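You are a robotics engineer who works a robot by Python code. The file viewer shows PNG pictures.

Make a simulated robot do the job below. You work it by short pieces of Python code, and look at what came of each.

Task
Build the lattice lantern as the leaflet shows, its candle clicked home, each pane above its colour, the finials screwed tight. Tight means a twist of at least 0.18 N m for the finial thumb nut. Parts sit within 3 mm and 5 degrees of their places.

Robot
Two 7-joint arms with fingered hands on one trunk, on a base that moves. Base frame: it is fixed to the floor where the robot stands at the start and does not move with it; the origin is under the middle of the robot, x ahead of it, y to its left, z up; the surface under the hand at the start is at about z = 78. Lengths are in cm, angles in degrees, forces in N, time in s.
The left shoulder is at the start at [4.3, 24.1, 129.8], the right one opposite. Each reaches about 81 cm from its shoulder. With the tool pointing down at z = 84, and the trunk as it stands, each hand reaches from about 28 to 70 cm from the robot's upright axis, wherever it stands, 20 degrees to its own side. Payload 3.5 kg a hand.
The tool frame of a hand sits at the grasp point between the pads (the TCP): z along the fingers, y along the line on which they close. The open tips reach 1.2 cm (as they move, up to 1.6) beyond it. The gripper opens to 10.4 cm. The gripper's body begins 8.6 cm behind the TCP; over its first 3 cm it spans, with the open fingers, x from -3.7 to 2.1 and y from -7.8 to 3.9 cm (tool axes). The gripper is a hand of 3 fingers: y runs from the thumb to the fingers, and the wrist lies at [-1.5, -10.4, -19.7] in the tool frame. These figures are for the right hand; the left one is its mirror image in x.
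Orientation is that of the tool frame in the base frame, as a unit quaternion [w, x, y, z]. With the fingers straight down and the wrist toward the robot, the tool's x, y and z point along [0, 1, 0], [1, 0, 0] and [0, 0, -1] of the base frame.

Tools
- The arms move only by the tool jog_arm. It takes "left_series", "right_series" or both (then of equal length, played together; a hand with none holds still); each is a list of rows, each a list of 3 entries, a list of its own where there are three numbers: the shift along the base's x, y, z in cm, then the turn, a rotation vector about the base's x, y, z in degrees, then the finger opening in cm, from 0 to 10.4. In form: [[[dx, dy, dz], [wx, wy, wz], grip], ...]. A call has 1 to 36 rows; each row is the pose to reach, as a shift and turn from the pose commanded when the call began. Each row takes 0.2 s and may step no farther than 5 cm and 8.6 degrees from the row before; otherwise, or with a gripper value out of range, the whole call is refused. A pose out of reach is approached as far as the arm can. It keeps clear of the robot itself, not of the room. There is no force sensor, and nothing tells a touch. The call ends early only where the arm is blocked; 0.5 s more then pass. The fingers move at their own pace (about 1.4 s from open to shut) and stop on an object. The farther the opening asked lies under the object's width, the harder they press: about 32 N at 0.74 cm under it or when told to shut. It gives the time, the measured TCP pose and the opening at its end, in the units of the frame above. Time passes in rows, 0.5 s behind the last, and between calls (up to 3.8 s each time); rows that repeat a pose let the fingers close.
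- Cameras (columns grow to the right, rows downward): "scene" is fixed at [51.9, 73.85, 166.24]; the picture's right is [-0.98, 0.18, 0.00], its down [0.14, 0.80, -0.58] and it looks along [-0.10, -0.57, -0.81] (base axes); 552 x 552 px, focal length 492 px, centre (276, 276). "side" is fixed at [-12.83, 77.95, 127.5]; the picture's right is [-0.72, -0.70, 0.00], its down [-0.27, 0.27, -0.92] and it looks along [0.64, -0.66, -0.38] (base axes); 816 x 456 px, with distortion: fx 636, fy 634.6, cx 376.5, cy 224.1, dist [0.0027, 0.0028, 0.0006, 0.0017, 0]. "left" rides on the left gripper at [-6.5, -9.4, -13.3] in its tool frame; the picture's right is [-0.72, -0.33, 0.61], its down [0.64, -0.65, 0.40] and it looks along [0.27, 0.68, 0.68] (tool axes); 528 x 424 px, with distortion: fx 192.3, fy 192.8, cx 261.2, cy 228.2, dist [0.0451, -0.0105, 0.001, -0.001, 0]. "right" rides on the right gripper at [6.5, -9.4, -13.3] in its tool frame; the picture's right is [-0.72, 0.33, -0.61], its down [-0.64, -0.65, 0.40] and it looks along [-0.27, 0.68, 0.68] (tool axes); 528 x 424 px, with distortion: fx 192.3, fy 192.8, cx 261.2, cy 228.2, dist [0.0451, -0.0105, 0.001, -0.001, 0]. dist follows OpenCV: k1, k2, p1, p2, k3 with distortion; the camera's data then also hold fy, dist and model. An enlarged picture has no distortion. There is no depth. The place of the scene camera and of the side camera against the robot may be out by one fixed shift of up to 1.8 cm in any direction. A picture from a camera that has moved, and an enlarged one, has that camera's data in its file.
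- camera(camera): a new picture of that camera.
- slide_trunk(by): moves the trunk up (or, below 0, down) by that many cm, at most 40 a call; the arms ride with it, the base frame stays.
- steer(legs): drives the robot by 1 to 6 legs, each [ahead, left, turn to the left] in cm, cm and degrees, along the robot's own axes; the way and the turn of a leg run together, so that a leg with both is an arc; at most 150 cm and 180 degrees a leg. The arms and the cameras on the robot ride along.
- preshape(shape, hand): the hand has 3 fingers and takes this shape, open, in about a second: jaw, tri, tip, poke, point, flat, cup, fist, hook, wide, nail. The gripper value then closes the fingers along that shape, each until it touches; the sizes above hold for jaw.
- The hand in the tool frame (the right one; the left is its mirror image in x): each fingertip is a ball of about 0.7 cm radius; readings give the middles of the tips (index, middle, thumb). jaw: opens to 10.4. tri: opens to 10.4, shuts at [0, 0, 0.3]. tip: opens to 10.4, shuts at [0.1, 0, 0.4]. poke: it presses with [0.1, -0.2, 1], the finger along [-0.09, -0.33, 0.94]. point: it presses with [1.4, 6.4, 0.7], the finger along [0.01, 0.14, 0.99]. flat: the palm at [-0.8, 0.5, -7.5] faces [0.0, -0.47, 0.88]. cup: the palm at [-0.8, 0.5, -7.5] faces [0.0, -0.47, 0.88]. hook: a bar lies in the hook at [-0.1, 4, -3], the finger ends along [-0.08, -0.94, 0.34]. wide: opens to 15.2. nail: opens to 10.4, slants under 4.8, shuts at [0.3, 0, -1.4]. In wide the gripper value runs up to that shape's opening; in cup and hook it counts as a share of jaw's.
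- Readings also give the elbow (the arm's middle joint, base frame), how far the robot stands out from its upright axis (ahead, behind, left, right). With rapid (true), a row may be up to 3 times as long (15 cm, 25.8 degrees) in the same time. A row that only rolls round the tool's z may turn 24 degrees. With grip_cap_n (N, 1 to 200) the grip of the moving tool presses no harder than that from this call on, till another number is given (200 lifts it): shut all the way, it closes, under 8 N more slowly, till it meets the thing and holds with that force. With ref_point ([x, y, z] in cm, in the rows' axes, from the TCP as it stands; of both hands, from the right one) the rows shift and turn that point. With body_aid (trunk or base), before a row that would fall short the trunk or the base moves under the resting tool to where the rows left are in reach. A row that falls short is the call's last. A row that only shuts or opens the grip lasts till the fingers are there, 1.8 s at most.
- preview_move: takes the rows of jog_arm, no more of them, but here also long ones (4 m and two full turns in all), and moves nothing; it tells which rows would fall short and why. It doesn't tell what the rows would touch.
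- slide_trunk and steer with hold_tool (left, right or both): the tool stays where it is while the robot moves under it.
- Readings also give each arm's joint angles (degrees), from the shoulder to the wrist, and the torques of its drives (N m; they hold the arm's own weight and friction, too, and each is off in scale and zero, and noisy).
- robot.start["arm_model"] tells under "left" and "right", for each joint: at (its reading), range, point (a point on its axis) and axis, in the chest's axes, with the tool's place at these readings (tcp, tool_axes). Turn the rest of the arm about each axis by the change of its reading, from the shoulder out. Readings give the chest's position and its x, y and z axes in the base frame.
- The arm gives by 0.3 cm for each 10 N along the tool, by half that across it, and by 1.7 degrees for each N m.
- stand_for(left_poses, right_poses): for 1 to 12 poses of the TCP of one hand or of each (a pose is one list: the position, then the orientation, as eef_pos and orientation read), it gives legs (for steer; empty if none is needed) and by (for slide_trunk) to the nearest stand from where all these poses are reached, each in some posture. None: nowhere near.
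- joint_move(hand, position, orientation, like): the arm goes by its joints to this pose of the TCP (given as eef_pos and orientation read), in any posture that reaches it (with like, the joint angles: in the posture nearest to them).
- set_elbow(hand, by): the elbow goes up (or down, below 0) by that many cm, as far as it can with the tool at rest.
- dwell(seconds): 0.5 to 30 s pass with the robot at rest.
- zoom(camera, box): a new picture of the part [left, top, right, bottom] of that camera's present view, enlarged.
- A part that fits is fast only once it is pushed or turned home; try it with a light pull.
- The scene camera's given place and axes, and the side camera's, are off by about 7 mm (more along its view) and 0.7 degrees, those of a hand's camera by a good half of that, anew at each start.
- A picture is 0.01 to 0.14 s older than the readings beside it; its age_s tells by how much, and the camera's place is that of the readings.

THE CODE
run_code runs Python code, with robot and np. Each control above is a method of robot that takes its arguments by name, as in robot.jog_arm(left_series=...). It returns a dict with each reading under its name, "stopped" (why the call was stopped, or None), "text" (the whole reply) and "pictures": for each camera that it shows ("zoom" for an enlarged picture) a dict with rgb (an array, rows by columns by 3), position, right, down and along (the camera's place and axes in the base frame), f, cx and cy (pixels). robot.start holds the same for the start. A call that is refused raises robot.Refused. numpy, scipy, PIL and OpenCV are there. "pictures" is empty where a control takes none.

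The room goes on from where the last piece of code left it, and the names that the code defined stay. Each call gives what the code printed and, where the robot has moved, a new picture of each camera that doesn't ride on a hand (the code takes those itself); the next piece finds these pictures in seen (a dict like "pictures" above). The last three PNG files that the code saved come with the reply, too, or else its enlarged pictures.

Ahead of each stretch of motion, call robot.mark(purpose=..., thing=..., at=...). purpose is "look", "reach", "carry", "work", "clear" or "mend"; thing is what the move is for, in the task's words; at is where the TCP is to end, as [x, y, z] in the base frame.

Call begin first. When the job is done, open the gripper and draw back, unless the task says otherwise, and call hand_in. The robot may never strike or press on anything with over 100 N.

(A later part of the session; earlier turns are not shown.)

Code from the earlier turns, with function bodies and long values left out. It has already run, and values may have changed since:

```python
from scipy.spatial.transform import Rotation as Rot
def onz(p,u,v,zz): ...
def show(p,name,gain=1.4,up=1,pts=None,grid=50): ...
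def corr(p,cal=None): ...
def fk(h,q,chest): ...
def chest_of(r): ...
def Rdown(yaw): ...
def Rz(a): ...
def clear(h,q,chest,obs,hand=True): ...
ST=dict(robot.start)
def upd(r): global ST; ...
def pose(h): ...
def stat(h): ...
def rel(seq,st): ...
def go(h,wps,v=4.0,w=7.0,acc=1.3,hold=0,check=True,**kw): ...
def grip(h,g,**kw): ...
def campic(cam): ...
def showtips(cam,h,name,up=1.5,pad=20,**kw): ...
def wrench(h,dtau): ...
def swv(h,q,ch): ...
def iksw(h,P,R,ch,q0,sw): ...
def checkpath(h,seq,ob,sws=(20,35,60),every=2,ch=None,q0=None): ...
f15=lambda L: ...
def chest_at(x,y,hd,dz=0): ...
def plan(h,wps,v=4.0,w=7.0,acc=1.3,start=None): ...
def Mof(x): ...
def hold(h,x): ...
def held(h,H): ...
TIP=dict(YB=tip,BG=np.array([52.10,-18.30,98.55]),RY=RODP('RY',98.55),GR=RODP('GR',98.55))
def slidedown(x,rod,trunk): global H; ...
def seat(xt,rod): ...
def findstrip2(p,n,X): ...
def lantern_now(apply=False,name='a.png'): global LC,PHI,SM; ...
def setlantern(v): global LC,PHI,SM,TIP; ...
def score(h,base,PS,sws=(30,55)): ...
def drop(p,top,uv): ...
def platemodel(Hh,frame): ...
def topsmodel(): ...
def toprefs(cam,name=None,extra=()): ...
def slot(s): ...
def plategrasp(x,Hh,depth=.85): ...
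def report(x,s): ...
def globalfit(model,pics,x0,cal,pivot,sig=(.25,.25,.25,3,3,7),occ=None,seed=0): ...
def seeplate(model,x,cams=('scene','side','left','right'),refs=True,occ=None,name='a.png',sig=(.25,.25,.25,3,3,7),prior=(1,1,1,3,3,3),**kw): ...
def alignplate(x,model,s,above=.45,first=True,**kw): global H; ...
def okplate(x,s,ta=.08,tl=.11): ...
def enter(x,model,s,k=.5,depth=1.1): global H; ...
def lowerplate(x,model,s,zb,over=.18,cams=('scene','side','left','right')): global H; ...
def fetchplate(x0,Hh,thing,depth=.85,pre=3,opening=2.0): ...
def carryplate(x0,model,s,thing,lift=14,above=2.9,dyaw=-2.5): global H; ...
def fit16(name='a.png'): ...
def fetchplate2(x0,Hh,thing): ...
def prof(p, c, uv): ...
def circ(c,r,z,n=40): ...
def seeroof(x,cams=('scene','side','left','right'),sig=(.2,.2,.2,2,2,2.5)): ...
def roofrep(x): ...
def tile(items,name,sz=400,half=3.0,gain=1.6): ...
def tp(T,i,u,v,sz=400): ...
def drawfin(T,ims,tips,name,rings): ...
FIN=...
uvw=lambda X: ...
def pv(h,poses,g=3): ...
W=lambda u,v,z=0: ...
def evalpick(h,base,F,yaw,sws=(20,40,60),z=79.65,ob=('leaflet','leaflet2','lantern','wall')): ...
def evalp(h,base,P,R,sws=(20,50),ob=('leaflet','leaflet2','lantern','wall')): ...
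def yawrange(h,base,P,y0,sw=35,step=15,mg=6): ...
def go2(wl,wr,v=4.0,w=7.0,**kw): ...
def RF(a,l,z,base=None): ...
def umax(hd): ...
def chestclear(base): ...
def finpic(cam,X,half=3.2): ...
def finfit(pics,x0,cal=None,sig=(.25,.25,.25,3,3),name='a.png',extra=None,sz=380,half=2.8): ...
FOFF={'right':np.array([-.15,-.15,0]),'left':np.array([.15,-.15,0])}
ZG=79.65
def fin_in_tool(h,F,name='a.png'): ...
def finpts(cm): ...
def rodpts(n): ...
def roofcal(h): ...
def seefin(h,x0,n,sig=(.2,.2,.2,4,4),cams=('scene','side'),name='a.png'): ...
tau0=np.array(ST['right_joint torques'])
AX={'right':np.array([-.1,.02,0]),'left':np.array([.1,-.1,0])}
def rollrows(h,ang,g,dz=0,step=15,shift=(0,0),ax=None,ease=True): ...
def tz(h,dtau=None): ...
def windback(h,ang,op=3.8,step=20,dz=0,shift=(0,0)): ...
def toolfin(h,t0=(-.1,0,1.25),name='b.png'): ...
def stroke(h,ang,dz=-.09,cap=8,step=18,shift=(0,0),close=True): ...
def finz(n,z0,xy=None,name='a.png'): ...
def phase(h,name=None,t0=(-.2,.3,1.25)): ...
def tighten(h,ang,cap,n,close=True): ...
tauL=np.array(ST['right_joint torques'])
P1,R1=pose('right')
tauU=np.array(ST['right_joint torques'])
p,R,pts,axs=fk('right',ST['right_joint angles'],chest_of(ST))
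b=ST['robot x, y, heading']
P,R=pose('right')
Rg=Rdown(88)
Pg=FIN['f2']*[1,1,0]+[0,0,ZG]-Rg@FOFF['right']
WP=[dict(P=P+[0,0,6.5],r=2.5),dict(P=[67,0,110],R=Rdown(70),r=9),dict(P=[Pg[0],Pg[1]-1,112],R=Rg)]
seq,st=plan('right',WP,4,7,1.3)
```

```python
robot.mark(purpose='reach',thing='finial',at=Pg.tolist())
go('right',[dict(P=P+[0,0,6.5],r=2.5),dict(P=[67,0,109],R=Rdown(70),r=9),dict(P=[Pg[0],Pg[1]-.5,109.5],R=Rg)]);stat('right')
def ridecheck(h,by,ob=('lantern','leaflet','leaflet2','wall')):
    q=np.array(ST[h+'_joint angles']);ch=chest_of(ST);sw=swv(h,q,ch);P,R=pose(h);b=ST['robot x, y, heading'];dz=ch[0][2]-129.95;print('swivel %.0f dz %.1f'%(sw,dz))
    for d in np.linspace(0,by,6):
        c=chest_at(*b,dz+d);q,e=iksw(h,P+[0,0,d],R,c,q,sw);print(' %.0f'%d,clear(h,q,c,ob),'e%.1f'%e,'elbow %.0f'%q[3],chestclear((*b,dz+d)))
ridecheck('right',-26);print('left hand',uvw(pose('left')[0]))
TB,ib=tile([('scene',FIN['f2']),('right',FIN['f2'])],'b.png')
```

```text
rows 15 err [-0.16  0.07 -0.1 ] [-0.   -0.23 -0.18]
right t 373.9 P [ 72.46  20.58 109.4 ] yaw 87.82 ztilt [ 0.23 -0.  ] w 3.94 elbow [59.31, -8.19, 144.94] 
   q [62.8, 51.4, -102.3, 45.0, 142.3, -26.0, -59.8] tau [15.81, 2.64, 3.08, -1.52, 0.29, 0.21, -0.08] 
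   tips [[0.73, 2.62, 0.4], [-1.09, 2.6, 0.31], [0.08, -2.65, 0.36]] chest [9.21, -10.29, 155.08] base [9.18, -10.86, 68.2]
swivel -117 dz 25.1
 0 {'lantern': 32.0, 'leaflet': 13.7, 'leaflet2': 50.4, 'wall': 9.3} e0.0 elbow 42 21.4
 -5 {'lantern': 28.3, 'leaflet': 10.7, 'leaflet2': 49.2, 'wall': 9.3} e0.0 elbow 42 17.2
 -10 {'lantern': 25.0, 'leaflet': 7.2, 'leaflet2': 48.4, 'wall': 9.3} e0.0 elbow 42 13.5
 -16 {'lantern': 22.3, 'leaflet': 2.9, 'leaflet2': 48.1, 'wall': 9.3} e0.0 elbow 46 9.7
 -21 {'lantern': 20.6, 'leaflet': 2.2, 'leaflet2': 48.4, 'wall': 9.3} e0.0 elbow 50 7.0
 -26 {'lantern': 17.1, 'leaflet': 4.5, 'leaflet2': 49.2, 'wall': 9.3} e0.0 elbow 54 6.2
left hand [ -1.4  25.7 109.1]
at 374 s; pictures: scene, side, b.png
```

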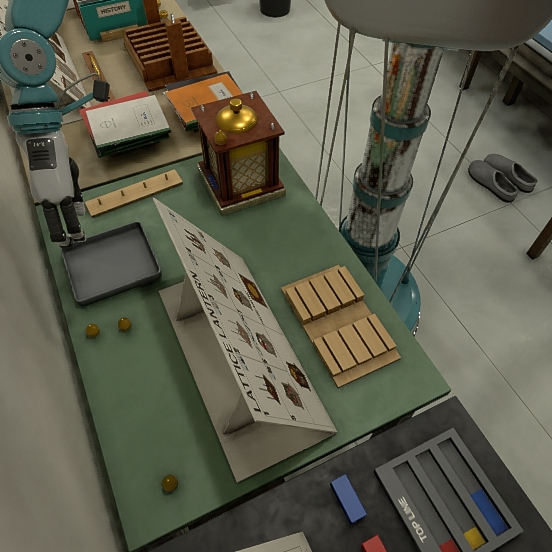

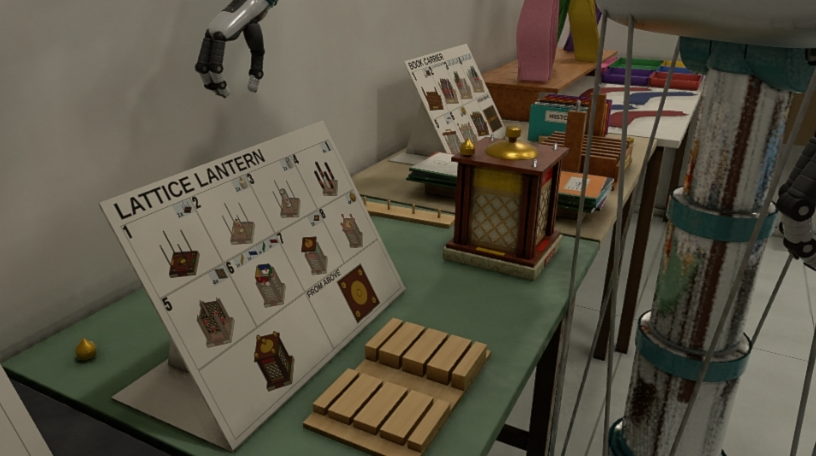

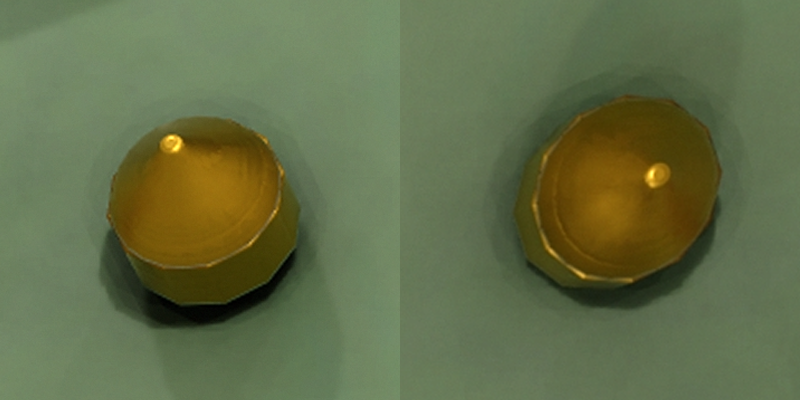

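```python
P,R=pose('right');go('right',[dict(P=P+W(1.8,-1.8,.8),v=1.2)])
r=upd(robot.slide_trunk(by=-26));print(r.get('stopped'));stat('right')
print('swivel',swv('right',np.array(ST['right_joint angles']),chest_of(ST)),clear('right',ST['right_joint angles'],chest_of(ST),['lantern','leaflet','wall']))
x,t=fin_in_tool('right',FIN['f2']);show(campic('right'),'b.png',up=1.5)
```

```text
rows 4 err [ 0.14 -0.05 -0.12] [ 0.11 -0.    0.34]
None
right t 378.7 P [74.76 19.23 84.29] yaw 88.17 ztilt [0.35 0.11] w 3.94 elbow [58.61, -11.58, 113.34] 
   q [36.7, 51.5, -35.6, 51.1, 89.9, -44.2, -47.4] tau [14.5, 5.46, 2.88, 1.75, 0.36, 0.53, -0.05] 
   tips [[0.73, 2.62, 0.4], [-1.09, 2.6, 0.31], [0.08, -2.65, 0.36]] chest [10.18, -8.09, 129.04] base [9.18, -10.86, 68.2]
swivel -72.43607151421574 {'lantern': 11.4, 'leaflet': 6.5, 'wall': 7.4}
finial [72.84 21.14 78.22  0.01 -0.  ] score 0.084
band centre in tool [2.01 1.83 5.01]
at 379 s; pictures: scene, side, a.png, b.png
```

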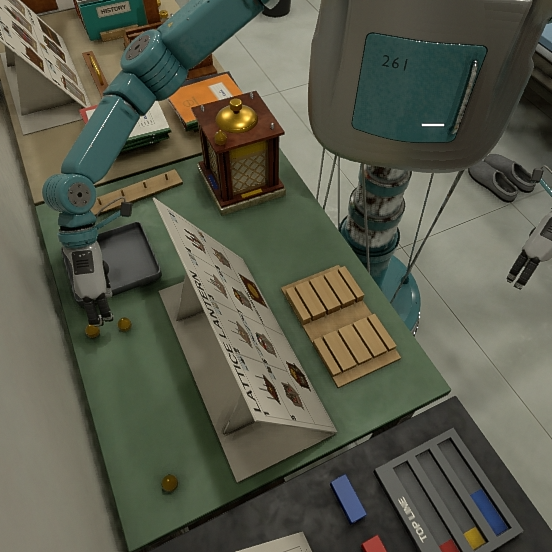

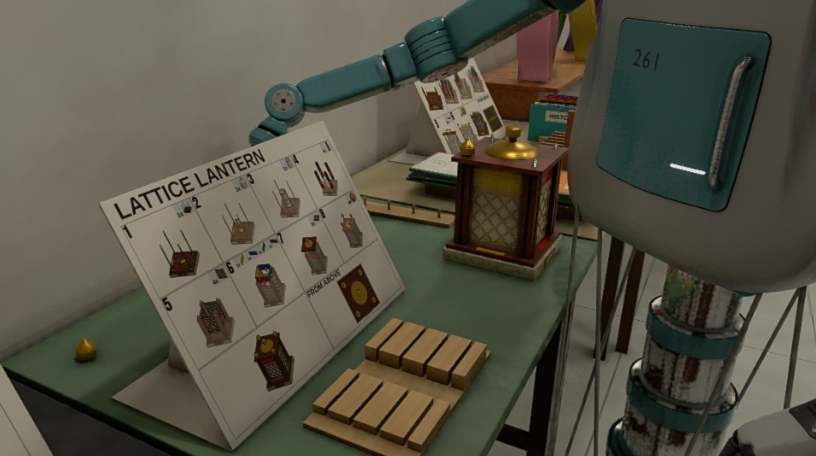

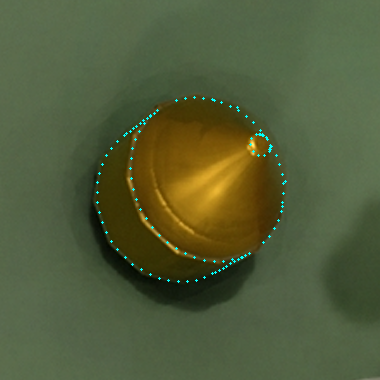

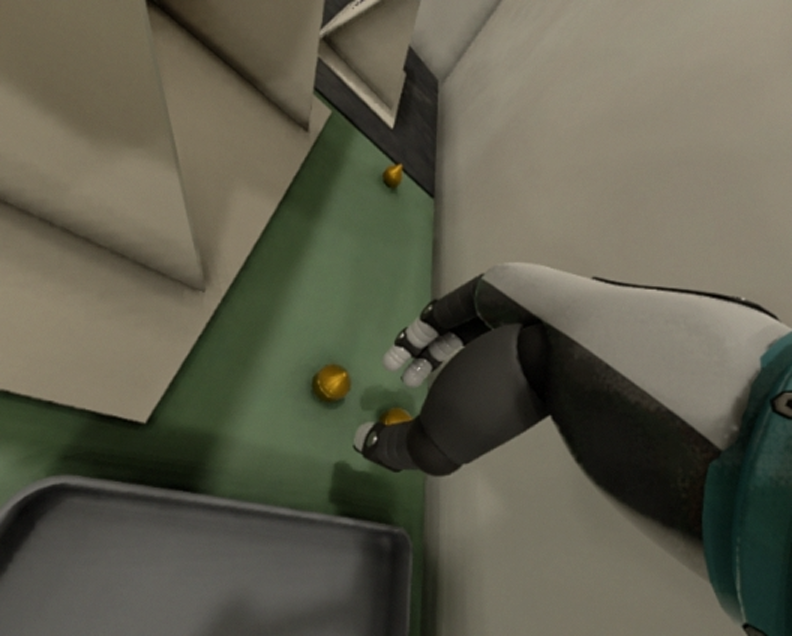

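```python
FOFF={'right':np.array([-.15,.05,0]),'left':np.array([.15,-.05,0])}
def pickfin(h,F,via=True):
    P,R=pose(h);Pg=F*[1,1,0]+[0,0,ZG]-R@FOFF[h]
    go(h,([dict(P=Pg+[0,0,2.8],r=.8)] if via else [])+[dict(P=Pg,v=.9)],v=2,hold=1);x,t=fin_in_tool(h,F,name='b.png');e=t-FOFF[h]
    if abs(e[0])<.33 and abs(e[1])<.45 and abs(t[2]-.38)<.25:
        grip(h,0,grip_cap_n=6);stat(h);showtips(h,h,'c.png');return True
    print('not centred',e);return False
p_w1=campic('right')
F=x[:3]*.7+FIN['f2']*.3;ok=pickfin('right',F);print(clear('right',ST['right_joint angles'],chest_of(ST),['lantern','leaflet','wall']))
```

```text
rows 7 err [ 0.04  0.16 -0.03] [0.12 0.11 0.  ]
finial [72.91 21.08 78.22  0.01  0.  ] score 0.070
band centre in tool [-0.21 -0.09  0.35]
right t 381.5 P [72.64 21.07 79.75] yaw 88.17 ztilt [0.23 0.11] w 2.17 elbow [56.78, -8.32, 111.17] 
   q [38.3, 43.1, -35.5, 41.0, 89.2, -40.8, -53.7] tau [14.67, 4.75, 2.47, 1.46, 0.24, 0.33, -0.02] 
   tips [[0.66, 1.63, 0.43], [-1.07, 1.24, 0.39], [0.0, -2.19, 0.29]] chest [10.2, -8.07, 129.03] base [9.18, -10.86, 68.2]
{'lantern': 8.1, 'leaflet': 5.8, 'wall': 8.9}
at 382 s; pictures: scene, side, b.png, c.png
```

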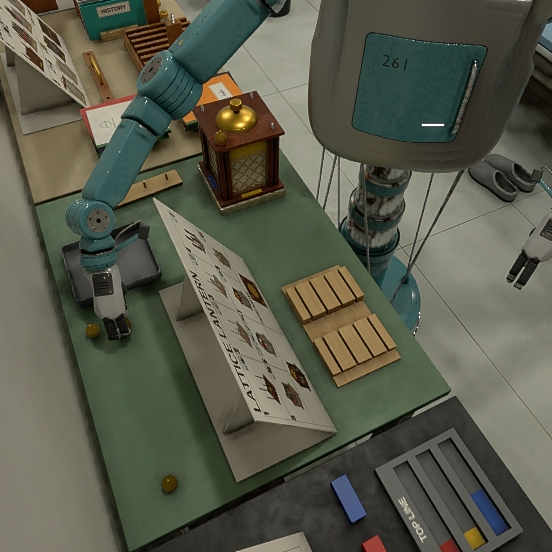

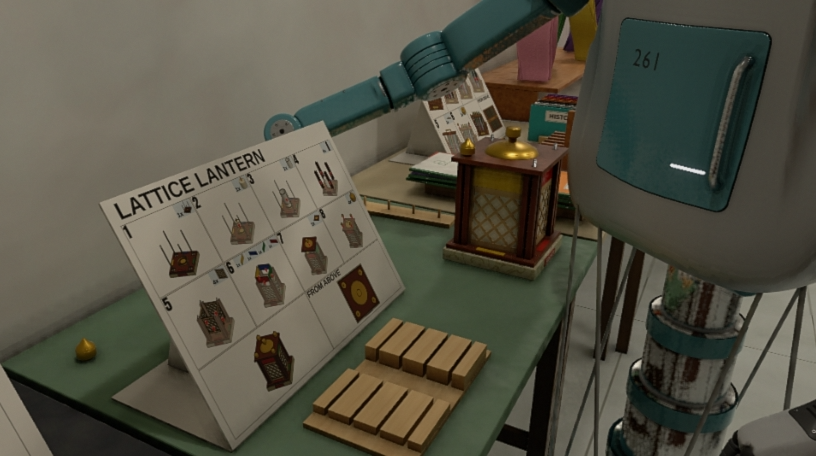

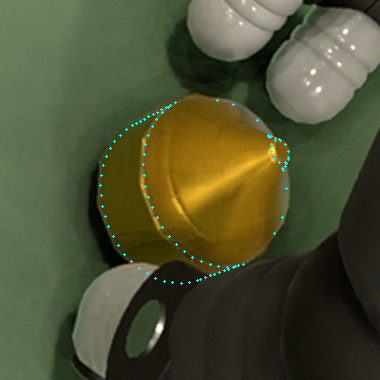

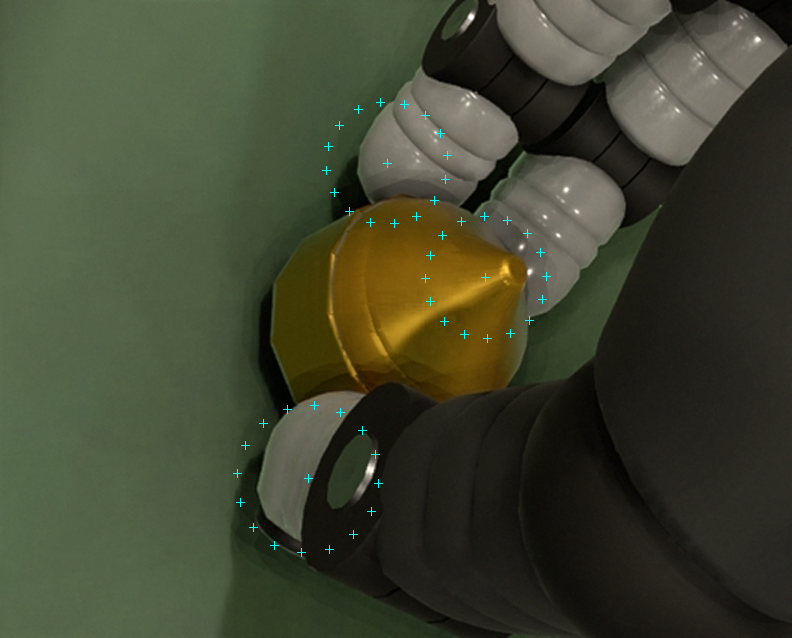

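```python
P,R=pose('right');H=hold('right',np.array([*(P+R@[-.1,0,1.35]),0,0,0]))
robot.mark(purpose='carry',thing='finial',at=(TIP['BG']+[0,0,.6]).tolist())
go('right',[dict(P=P+[0,0,2.2],v=.9,r=.7),dict(P=P+W(1.6,-2.2,5))],v=2)
p_w2=campic('right')
r=upd(robot.slide_trunk(by=28));print(r.get('stopped'));stat('right');p_w3=campic('right')
Pn=TIP['BG']+[0,0,.3];P,R=pose('right')
pre=[(np.array([66,0,108]),Rdown(120)),(Pn+[4,4,5],Rdown(160)),(Pn+[0,0,3],Rdown(195)),(Pn,Rdown(195))]
print(pv('right',pre+[(Pn,Rdown(y)) for y in range(180,-91,-15)],0))
print(pv('right',pre+[(Pn,Rdown(y)) for y in range(205,281,10)],0))
toolfin('right');show(p_w2,'a.png',up=1.5);show(p_w3,'c.png',up=1.5)
```

```text
rows 6 err [-0.23  0.08 -0.07] [0. 0. 0.]
None
right t 387.1 P [ 74.81  19.37 112.58] yaw 88.17 ztilt [0.23 0.11] w 1.77 elbow [55.66, -9.62, 139.58] 
   q [35.8, 40.1, -13.2, 41.4, 70.0, -54.5, -53.7] tau [15.49, 5.81, 2.05, 3.68, 0.37, 0.33, 0.06] 
   tips [[0.61, 1.38, 0.39], [-1.18, 1.22, 0.44], [0.12, -1.96, 0.26]] chest [9.27, -10.34, 156.75] base [9.18, -10.86, 68.2]
every row is in reach
right fingertips at the last pose, as now bent (base frame): [[51.9, -21.0, 98.5], [50.2, -20.8, 98.5], [51.3, -17.6, 98.6]]
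every row is in reach
right fingertips at the last pose, as now bent (base frame): [[52.0, -20.9, 98.5], [50.3, -20.9, 98.5], [51.2, -17.6, 98.6]]
foot in tool by hand camera [ 0.01 -0.14  1.26]
at 387 s; pictures: scene, side, b.png, a.png, c.png
```

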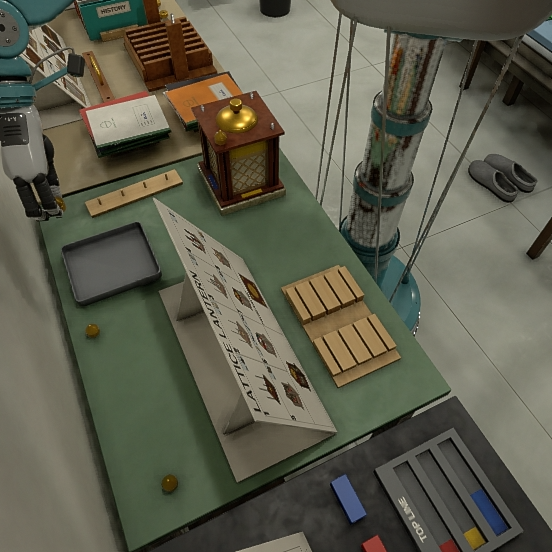

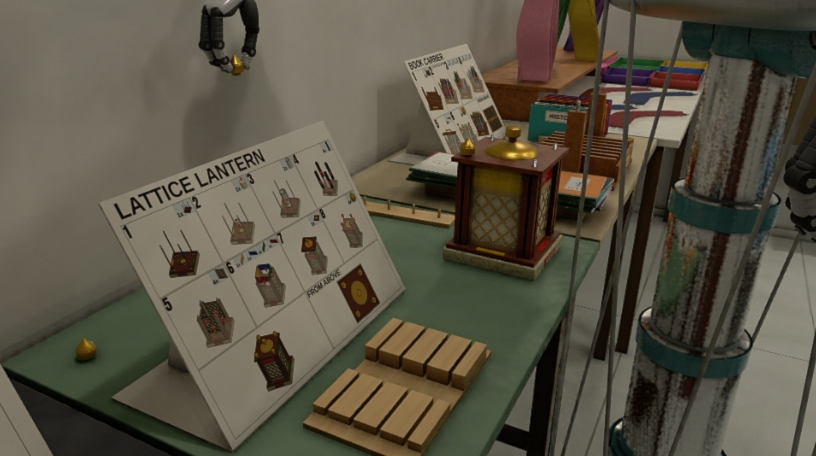

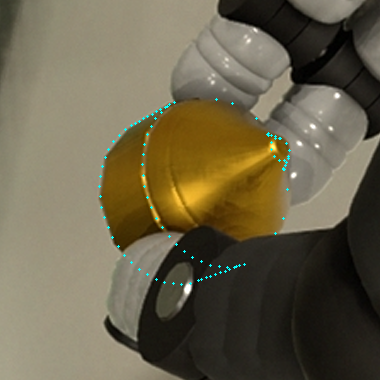

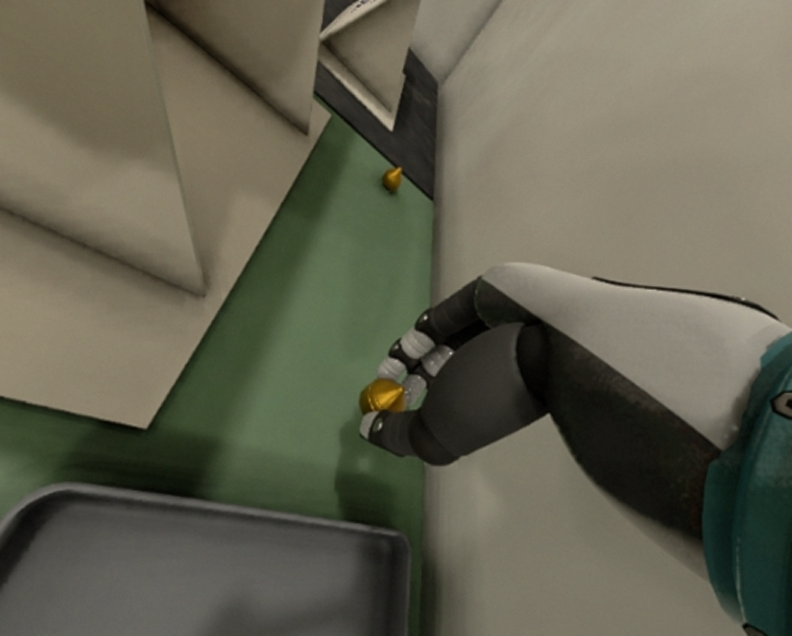

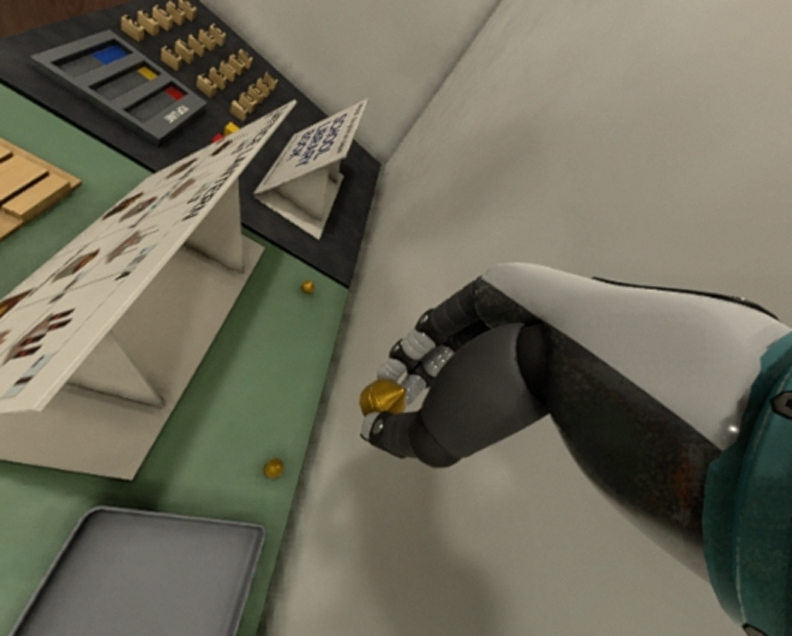

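```python
c=corr(p_w3)
def undist(p,uv):
    K=np.array([[p['f'],0,p['cx']],[0,p.get('fy',p['f']),p['cy']],[0,0,1]]);return uv
print('table corner',uvw(onz(c,*f15([(382,163)])[0],76.5)),'back edge',uvw(onz(c,*f15([(348,288)])[0],78.15)),uvw(onz(c,*f15([(280,560)])[0],78.15)))
def hoverfin(h,n,yaw,via,above=1.0):
    global H
    Rt=Rdown(yaw);Pt=TIP[n]+[.02,-.04,above]-Rt@H[0]
    go(h,via+[dict(P=Pt+[0,0,1.3],R=Rt,r=.8),dict(P=Pt,v=.6)],hold=1);stat(h)
    x=seefin(h,held(h,H),n);H=hold(h,x);return x
def centrefin(h,x,n,above=.22,k=.85):
    global H
    P,R=pose(h);d=TIP[n]+[.02,-.04,above]-x[:3]
    go(h,[dict(P=P+d*[k,k,1],v=.3)],v=.5,hold=1)
    x=seefin(h,held(h,H),n,sig=(.15,.15,.15,2,2));H=hold(h,x);return x
P,R=pose('right');H=hold('right',np.array([*(P+R@[-.05,-.15,1.3]),0,0,0]))
x=hoverfin('right','BG',200,[dict(P=[67,0,110],R=Rdown(130),r=9),dict(P=TIP['BG']+[3.5,3,6.5],R=Rdown(185),r=3)])
```

```text
table corner [ 86.2 108.5  76.5] back edge [85.6 41.1 78.2] [86.8 -9.6 78.2]
rows 22 err [-0.25 -0.25 -0.1 ] [-0.03  0.16  0.04]
right t 391.7 P [ 51.02 -19.91 100.75] yaw -159.96 ztilt [-0.16 -0.03] w 1.76 elbow [51.48, -33.3, 139.78] 
   q [-33.0, 52.8, -6.4, 87.6, 80.1, -77.7, -142.3] tau [0.41, 5.32, 2.21, 1.17, 0.19, -0.65, 0.03] 
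   tips [[0.57, 1.46, 0.38], [-1.01, 1.21, 0.39], [0.12, -1.96, 0.26]] chest [9.26, -10.35, 156.76] base [9.18, -10.86, 68.2]
finial [ 51.21 -19.87  99.51   0.08   1.37] score 0.054
foot - rod tip [-0.17 -0.34  0.96] tilt [0.1 1.4] foot in tool [ 0.02 -0.2   1.24] axis in tool [ 0.5 -1.1]
at 392 s; pictures: scene, side, c.png, a.png
```

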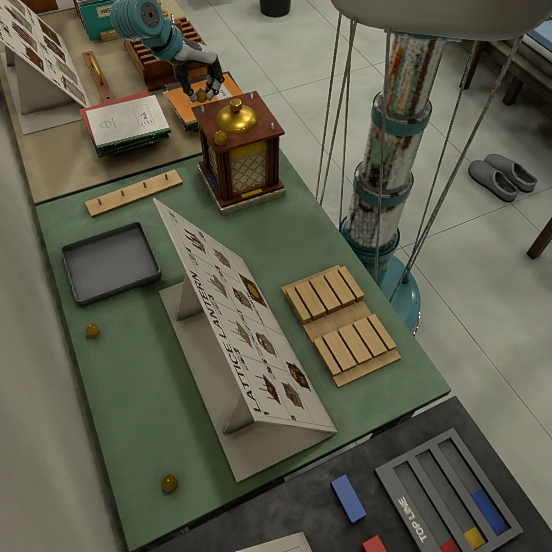

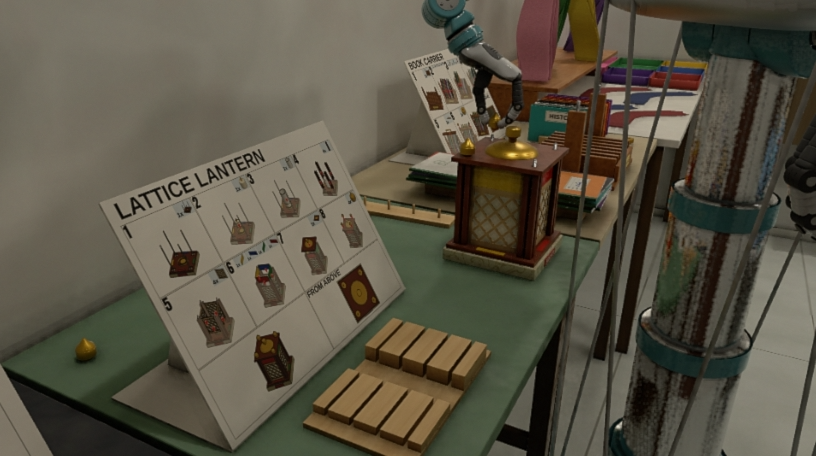

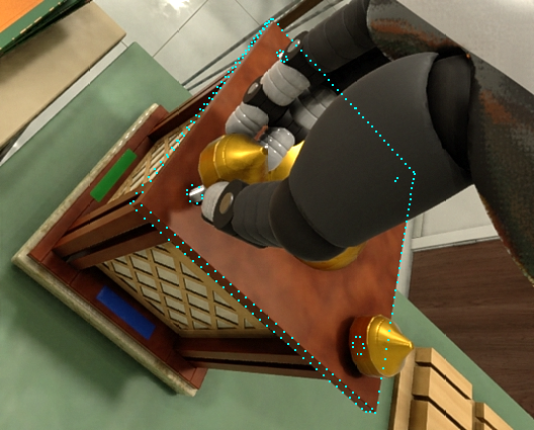

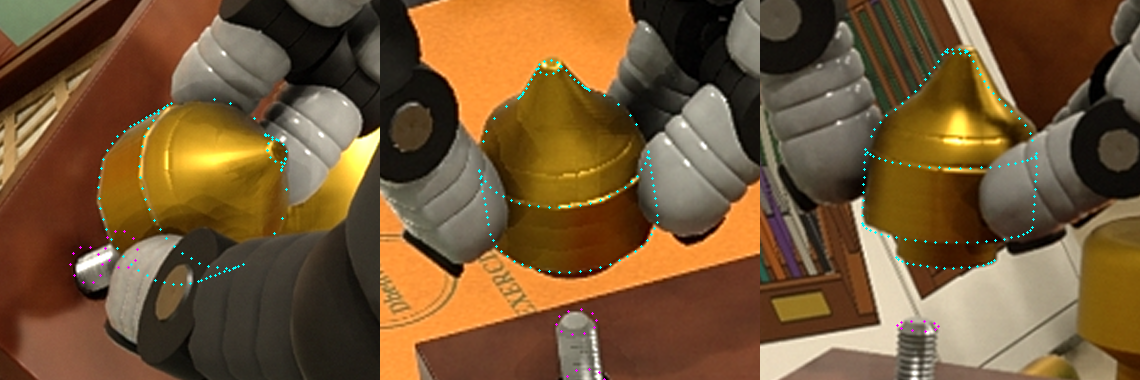

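```python
x=seefin('right',x+[-.05,0,0,0,-2,0],'BG',sig=(.1,.1,.1,3,3),name='b.png');H=hold('right',x)
x=centrefin('right',x,'BG');print(ST['right_fingertips'])
```

```text
finial [ 51.2  -19.86  99.52   0.07   1.68] score 0.054
foot - rod tip [-0.18 -0.34  0.97] tilt [0.1 1.7] foot in tool [ 0.02 -0.19  1.23] axis in tool [ 0.6 -1.4]
rows 4 err [0.28 0.17 0.16] [-0.16 -0.03 -0.09]
finial [ 51.64 -19.58  98.76   0.42   0.92] score 0.051
foot - rod tip [ 0.27 -0.05  0.21] tilt [0.4 0.9] foot in tool [ 0.14 -0.14  1.4 ] axis in tool [ 0.8 -0.5]
[[0.57, 1.46, 0.38], [-1.01, 1.21, 0.39], [0.12, -1.96, 0.26]]
at 393 s; pictures: scene, side, b.png, c.png, a.png
```

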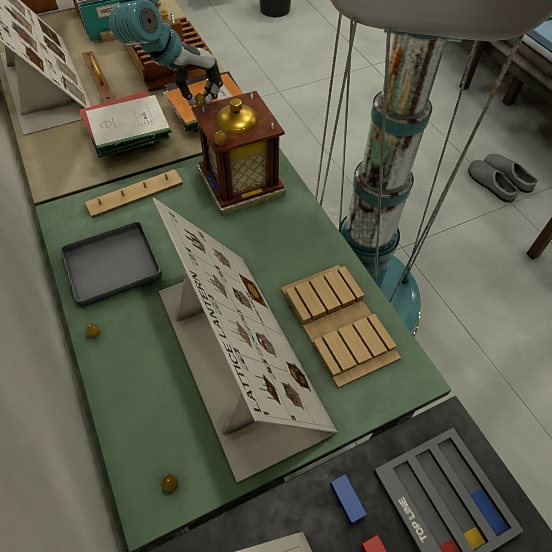

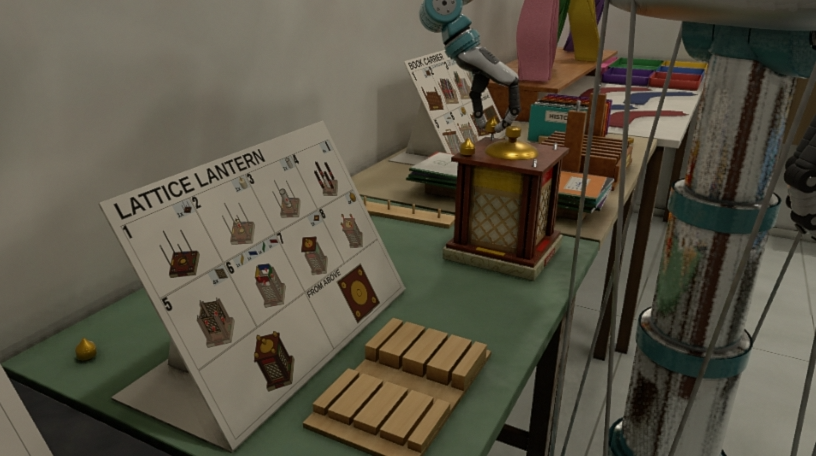

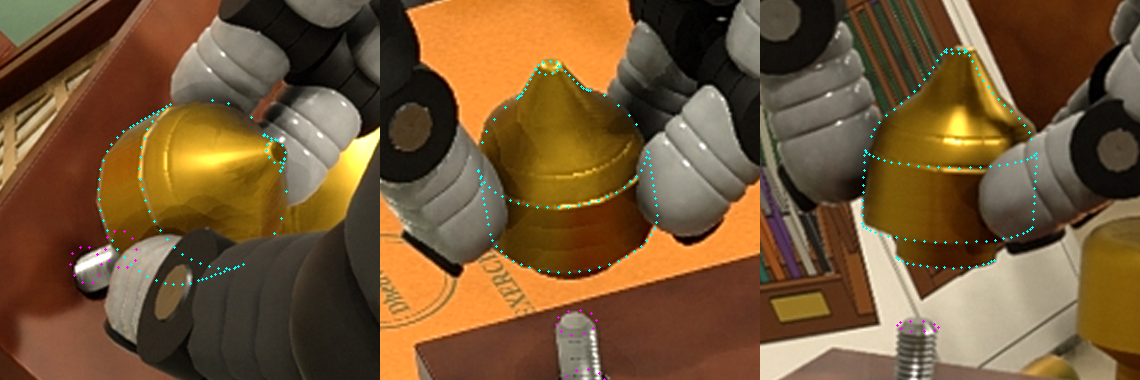

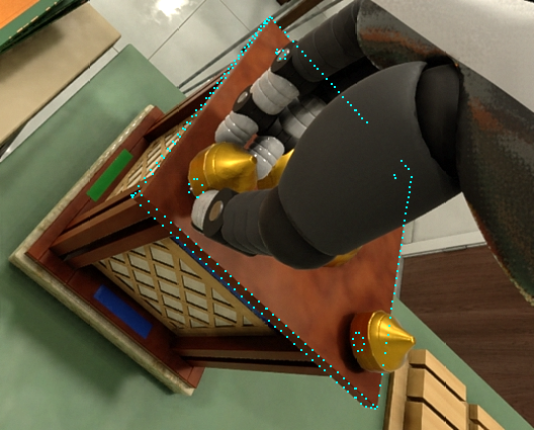

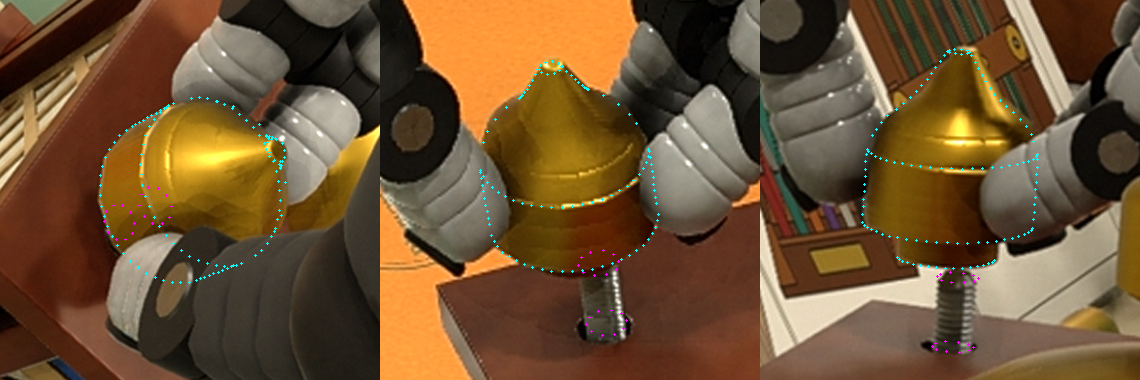

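```python
x=centrefin('right',x,'BG',above=.12,k=.6)
```

```text
rows 2 err [ 0.02 -0.05 -0.04] [0. 0. 0.]
finial [ 51.54 -19.57  98.74   0.7    1.19] score 0.052
foot - rod tip [ 0.17 -0.04  0.19] tilt [0.7 1.2] foot in tool [ 0.1  -0.18  1.29] axis in tool [ 1.2 -0.7]
at 393 s; pictures: scene, side, c.png, a.png
```

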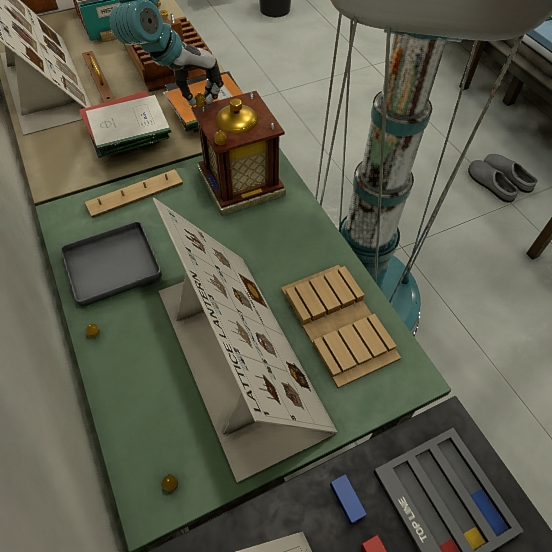

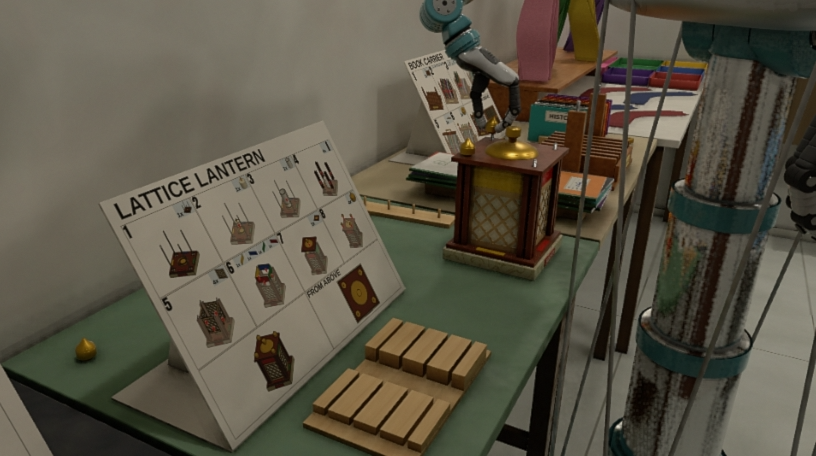

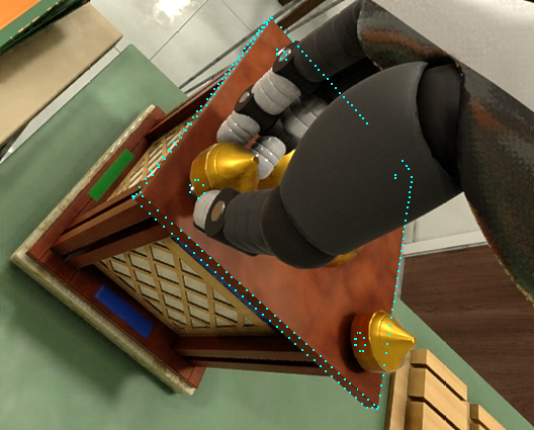

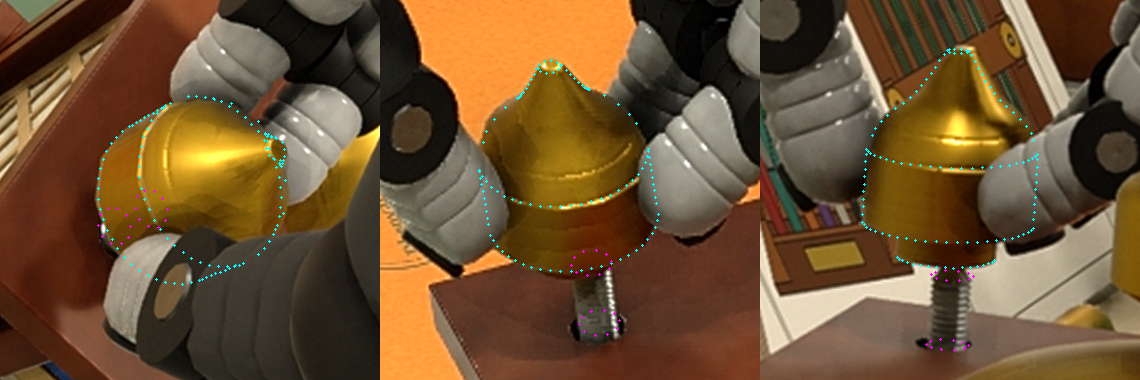

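```python
def enterfin(h,x,n,k=.9,depth=.38):
    global H,tau0
    P,R=pose(h);d=(TIP[n]+[.02,-.04,0]-x[:3])*[k,k,0];tau0=np.array(ST[h+'_joint torques']);dz=TIP[n][2]-depth-x[2]
    go(h,[dict(P=P+d+[0,0,-.04],r=.03,v=.15),dict(P=P+d+[0,0,dz],v=.25)],v=.4,hold=1);print('F',wrench(h,np.array(ST[h+'_joint torques'])-tau0))
    xh=held(h,H);x=seefin(h,xh+[0,0,.12,0,0,0],n,sig=(.15,.15,.25,3,3));print('slip',(x-xh).round(2));H=hold(h,x);return x
def seatfin(h,x,n):
    global H
    P,R=pose(h);band=x[:3]+Mof(x)@[0,0,1.05];d=(TIP[n]+[.02,-.04,0]-band)*[.8,.8,0];print(d)
    go(h,[dict(P=P+d+[0,0,97.76-x[2]],v=.2)],v=.4,hold=1);print('F',wrench(h,np.array(ST[h+'_joint torques'])-tau0))
    x=seefin(h,np.array([*(TIP[n][:2]+[.02,-.04]),97.87,0,0,0]),n,sig=(.1,.1,.2,3,3));H=hold(h,x);print(ST[h+'_fingertips']);return x
x=enterfin('right',x,'BG')
if x[2]<98.3 and np.abs(x[3:5]).max()<7: x=seatfin('right',x,'BG')
```

```text
rows 5 err [-0.11 -0.05  0.12] [ 0.09 -0.07 -0.  ]
F [1.63 2.22 0.73]
finial [ 51.31 -19.51  98.21   2.25   0.33] score 0.054
foot - rod tip [-0.07  0.02 -0.34] tilt [2.2 0.3] foot in tool [ 0.   -0.22  1.36] axis in tool [2.3 0.5]
slip [ 0.    0.11 -0.08  1.46 -0.8  -0.  ]
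[ 0.07 -0.01 -0.  ]
rows 4 err [-0.01  0.14  0.13] [-0.09  0.07  0.  ]
F [ 0.59 -0.01  2.99]
finial [ 51.31 -19.46  97.88  -0.4    2.53] score 0.052
foot - rod tip [-0.07  0.07 -0.67] tilt [-0.4  2.5] foot in tool [ 0.06 -0.14  1.38] axis in tool [ 0.6 -2.3]
[[0.5, 1.44, 0.28], [-1.2, 1.07, 0.45], [0.12, -1.96, 0.26]]
at 395 s; pictures: scene, side, c.png, a.png
```

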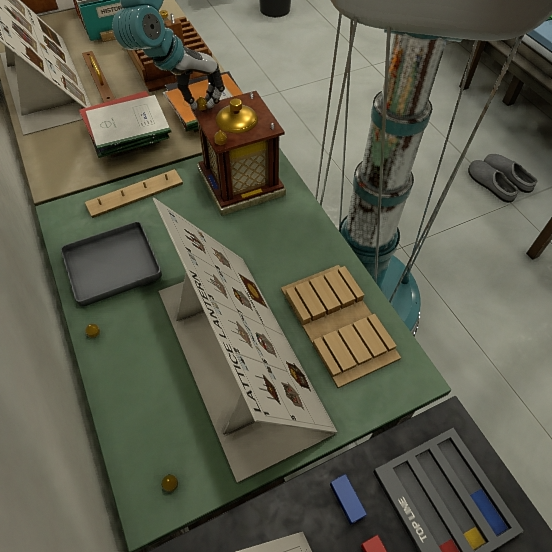

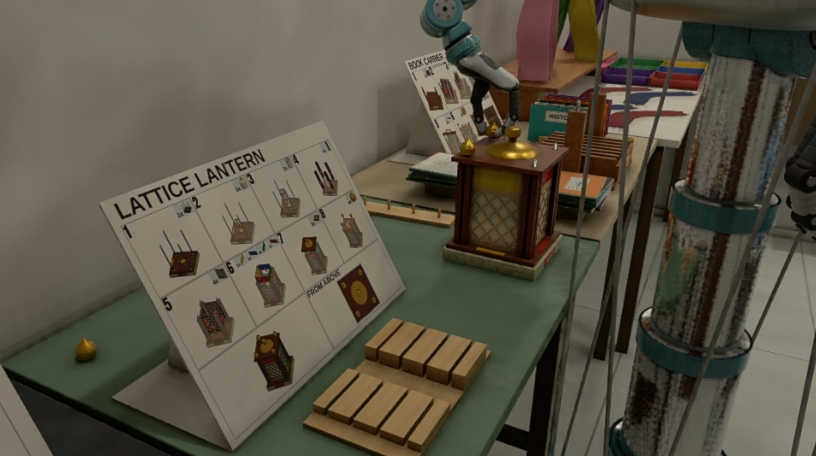

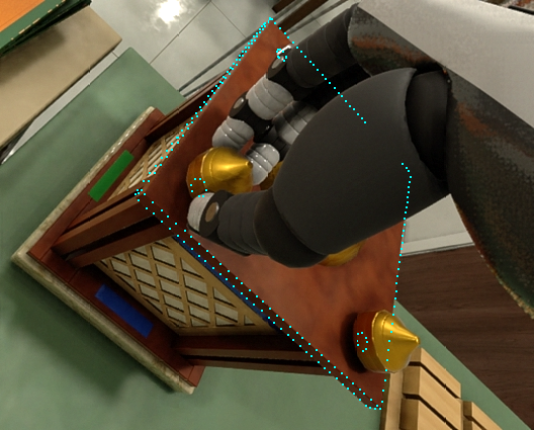

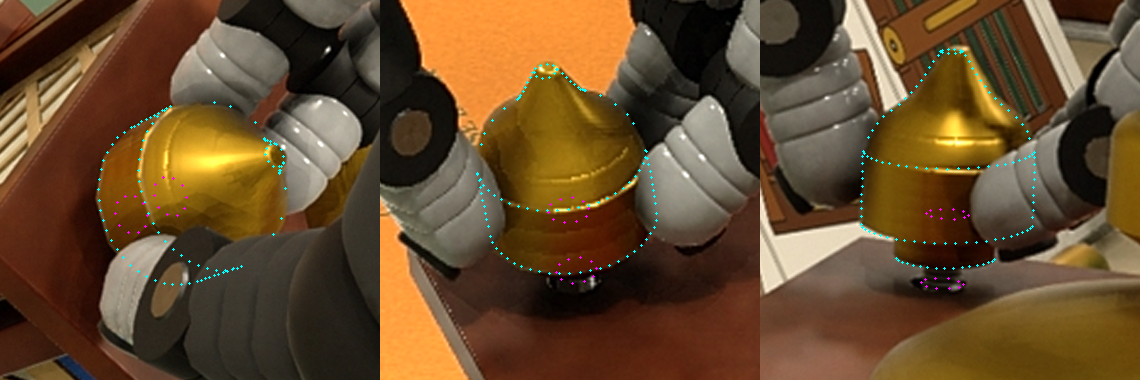

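```python
AX['right']=np.array([-.02,-.18,0])
robot.mark(purpose='work',thing='finial',at=(TIP['BG']+[0,0,.3]).tolist())
stroke('right',-265,dz=-.12,cap=6,close=False,step=16);stat('right');phase('right');x=finz('BG',97.8,xy=[51.36,-19.52]);lantern_now(name=None);print(ST["right joints allow a turn about the tool's z of"])
print(clear('right',ST['right_joint angles'],chest_of(ST),['lantern']))
```

```text
stroke None 4.3 s
right t 399.6 P [ 51.32 -19.57  99.  ] yaw -64.93 ztilt [0.29 0.3 ] w 1.77 elbow [30.76, -31.47, 130.49] 
   q [-32.8, 6.0, 13.3, 102.3, 161.7, 92.0, -54.2] tau [-1.99, 1.53, 0.99, 3.12, -0.21, 0.14, -0.01] 
   tips [[0.59, 1.39, 0.33], [-1.08, 1.24, 0.4], [-0.04, -1.86, 0.35]] chest [9.24, -10.38, 157.05] base [9.19, -10.86, 68.2]
facet phase: in hand 6.9, in room 2.0 (contrast 0.12), foot in tool [-0.03 -0.    1.25]
finial [ 51.38 -19.52  97.79  -0.02   0.05] score 0.053
lantern [ 44.38 -15.28  13.88] moved [-0.    0.01 -0.  ] ['Y', 'B'] 0.02
[210.0, -130.0]
{'lantern': 3.7}
at 400 s; pictures: scene, side, a.png
```

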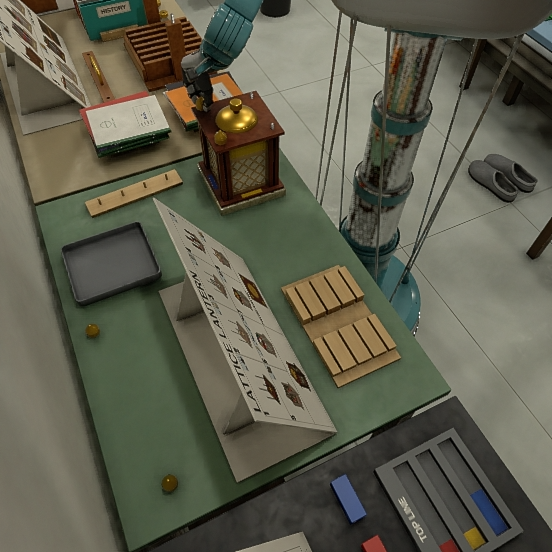

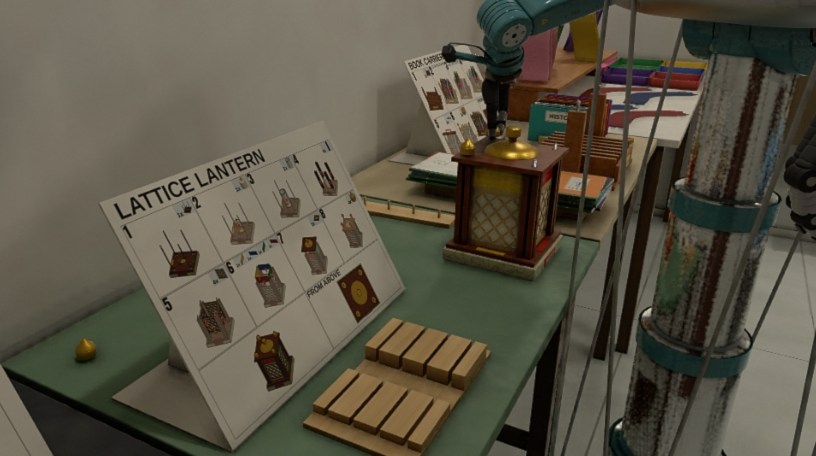

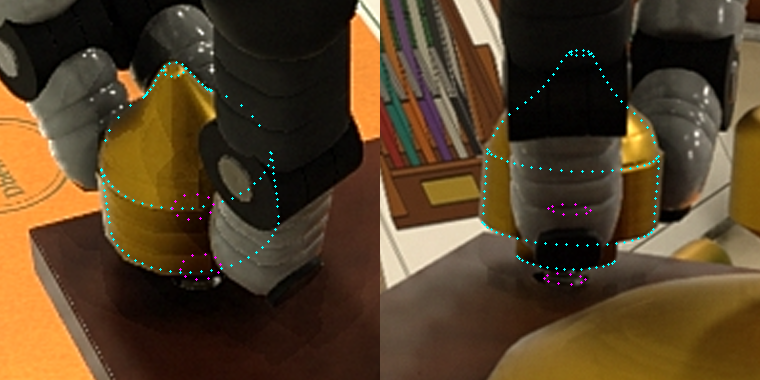

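```python
P,R=pose('right')
for a in(330,310):
    print(a,pv('right',[(P,Rz(t)@R) for t in list(np.linspace(0,a,17)[1:])+list(np.linspace(a,0,17)[1:])],3.8)[:260])
AX['right']=np.array([-.07,-.08,0])
def offs(h,xy):
    """how far the finial's axis lies from the hand's axis of turning (base frame): by the readings and by the hand's camera"""
    P,R=pose(h);e1=np.array(xy)-(P+R@AX[h])[:2];w,t=phase(h);e2=(R@((t-AX[h]-CB[h])*[1,1,0]))[:2];print('axis off: readings',e1.round(2),'camera',e2.round(2));return (e1+e2)/2
CB={'right':np.array([-.08,.12,0]),'left':np.array([0,0,0])}
windback('right',330);stat('right');x=finz('BG',97.79,xy=[51.42,-19.55]);e=offs('right',x[:2])
```

```text
330 right hand would fall short: row 24, 25, 26, 27, 28, 29, 30, 31, 32 (row 24: the arm would meet the robot's body; short by 0.1 cm and 163.0 degrees; another posture of the arm reaches the last pose; with body_aid the robot looks for a place from which the rows
310 right hand would fall short: row 23, 24, 25, 26, 27, 28, 29, 30, 31, 32 (row 23: the arm would meet the robot's body; short by 0.0 cm and 173.0 degrees; another posture of the arm reaches the last pose; with body_aid the robot looks for a place from which the 
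back None 5.4 s
right t 405.0 P [ 51.45 -19.68  98.89] yaw -94.82 ztilt [ 0.33 -0.24] w 3.8 elbow [54.04, -28.38, 138.52] 
   q [-13.5, 56.4, -41.4, 95.5, 48.0, -84.8, -165.4] tau [2.85, 5.67, 1.71, 1.92, 0.0, -0.8, 0.01] 
   tips [[0.64, 2.57, 0.37], [-1.1, 2.62, 0.34], [0.02, -2.73, 0.3]] chest [9.21, -10.39, 157.02] base [9.18, -10.86, 68.2]
finial [ 51.42 -19.58  97.78  -0.02  -0.05] score 0.046
facet phase: in hand 8.6, in room 3.8 (contrast 0.15), foot in tool [-0.23  0.04  1.24]
axis off: readings [0.04 0.02] camera [-0.08  0.01]
at 405 s; pictures: scene, side, a.png
```

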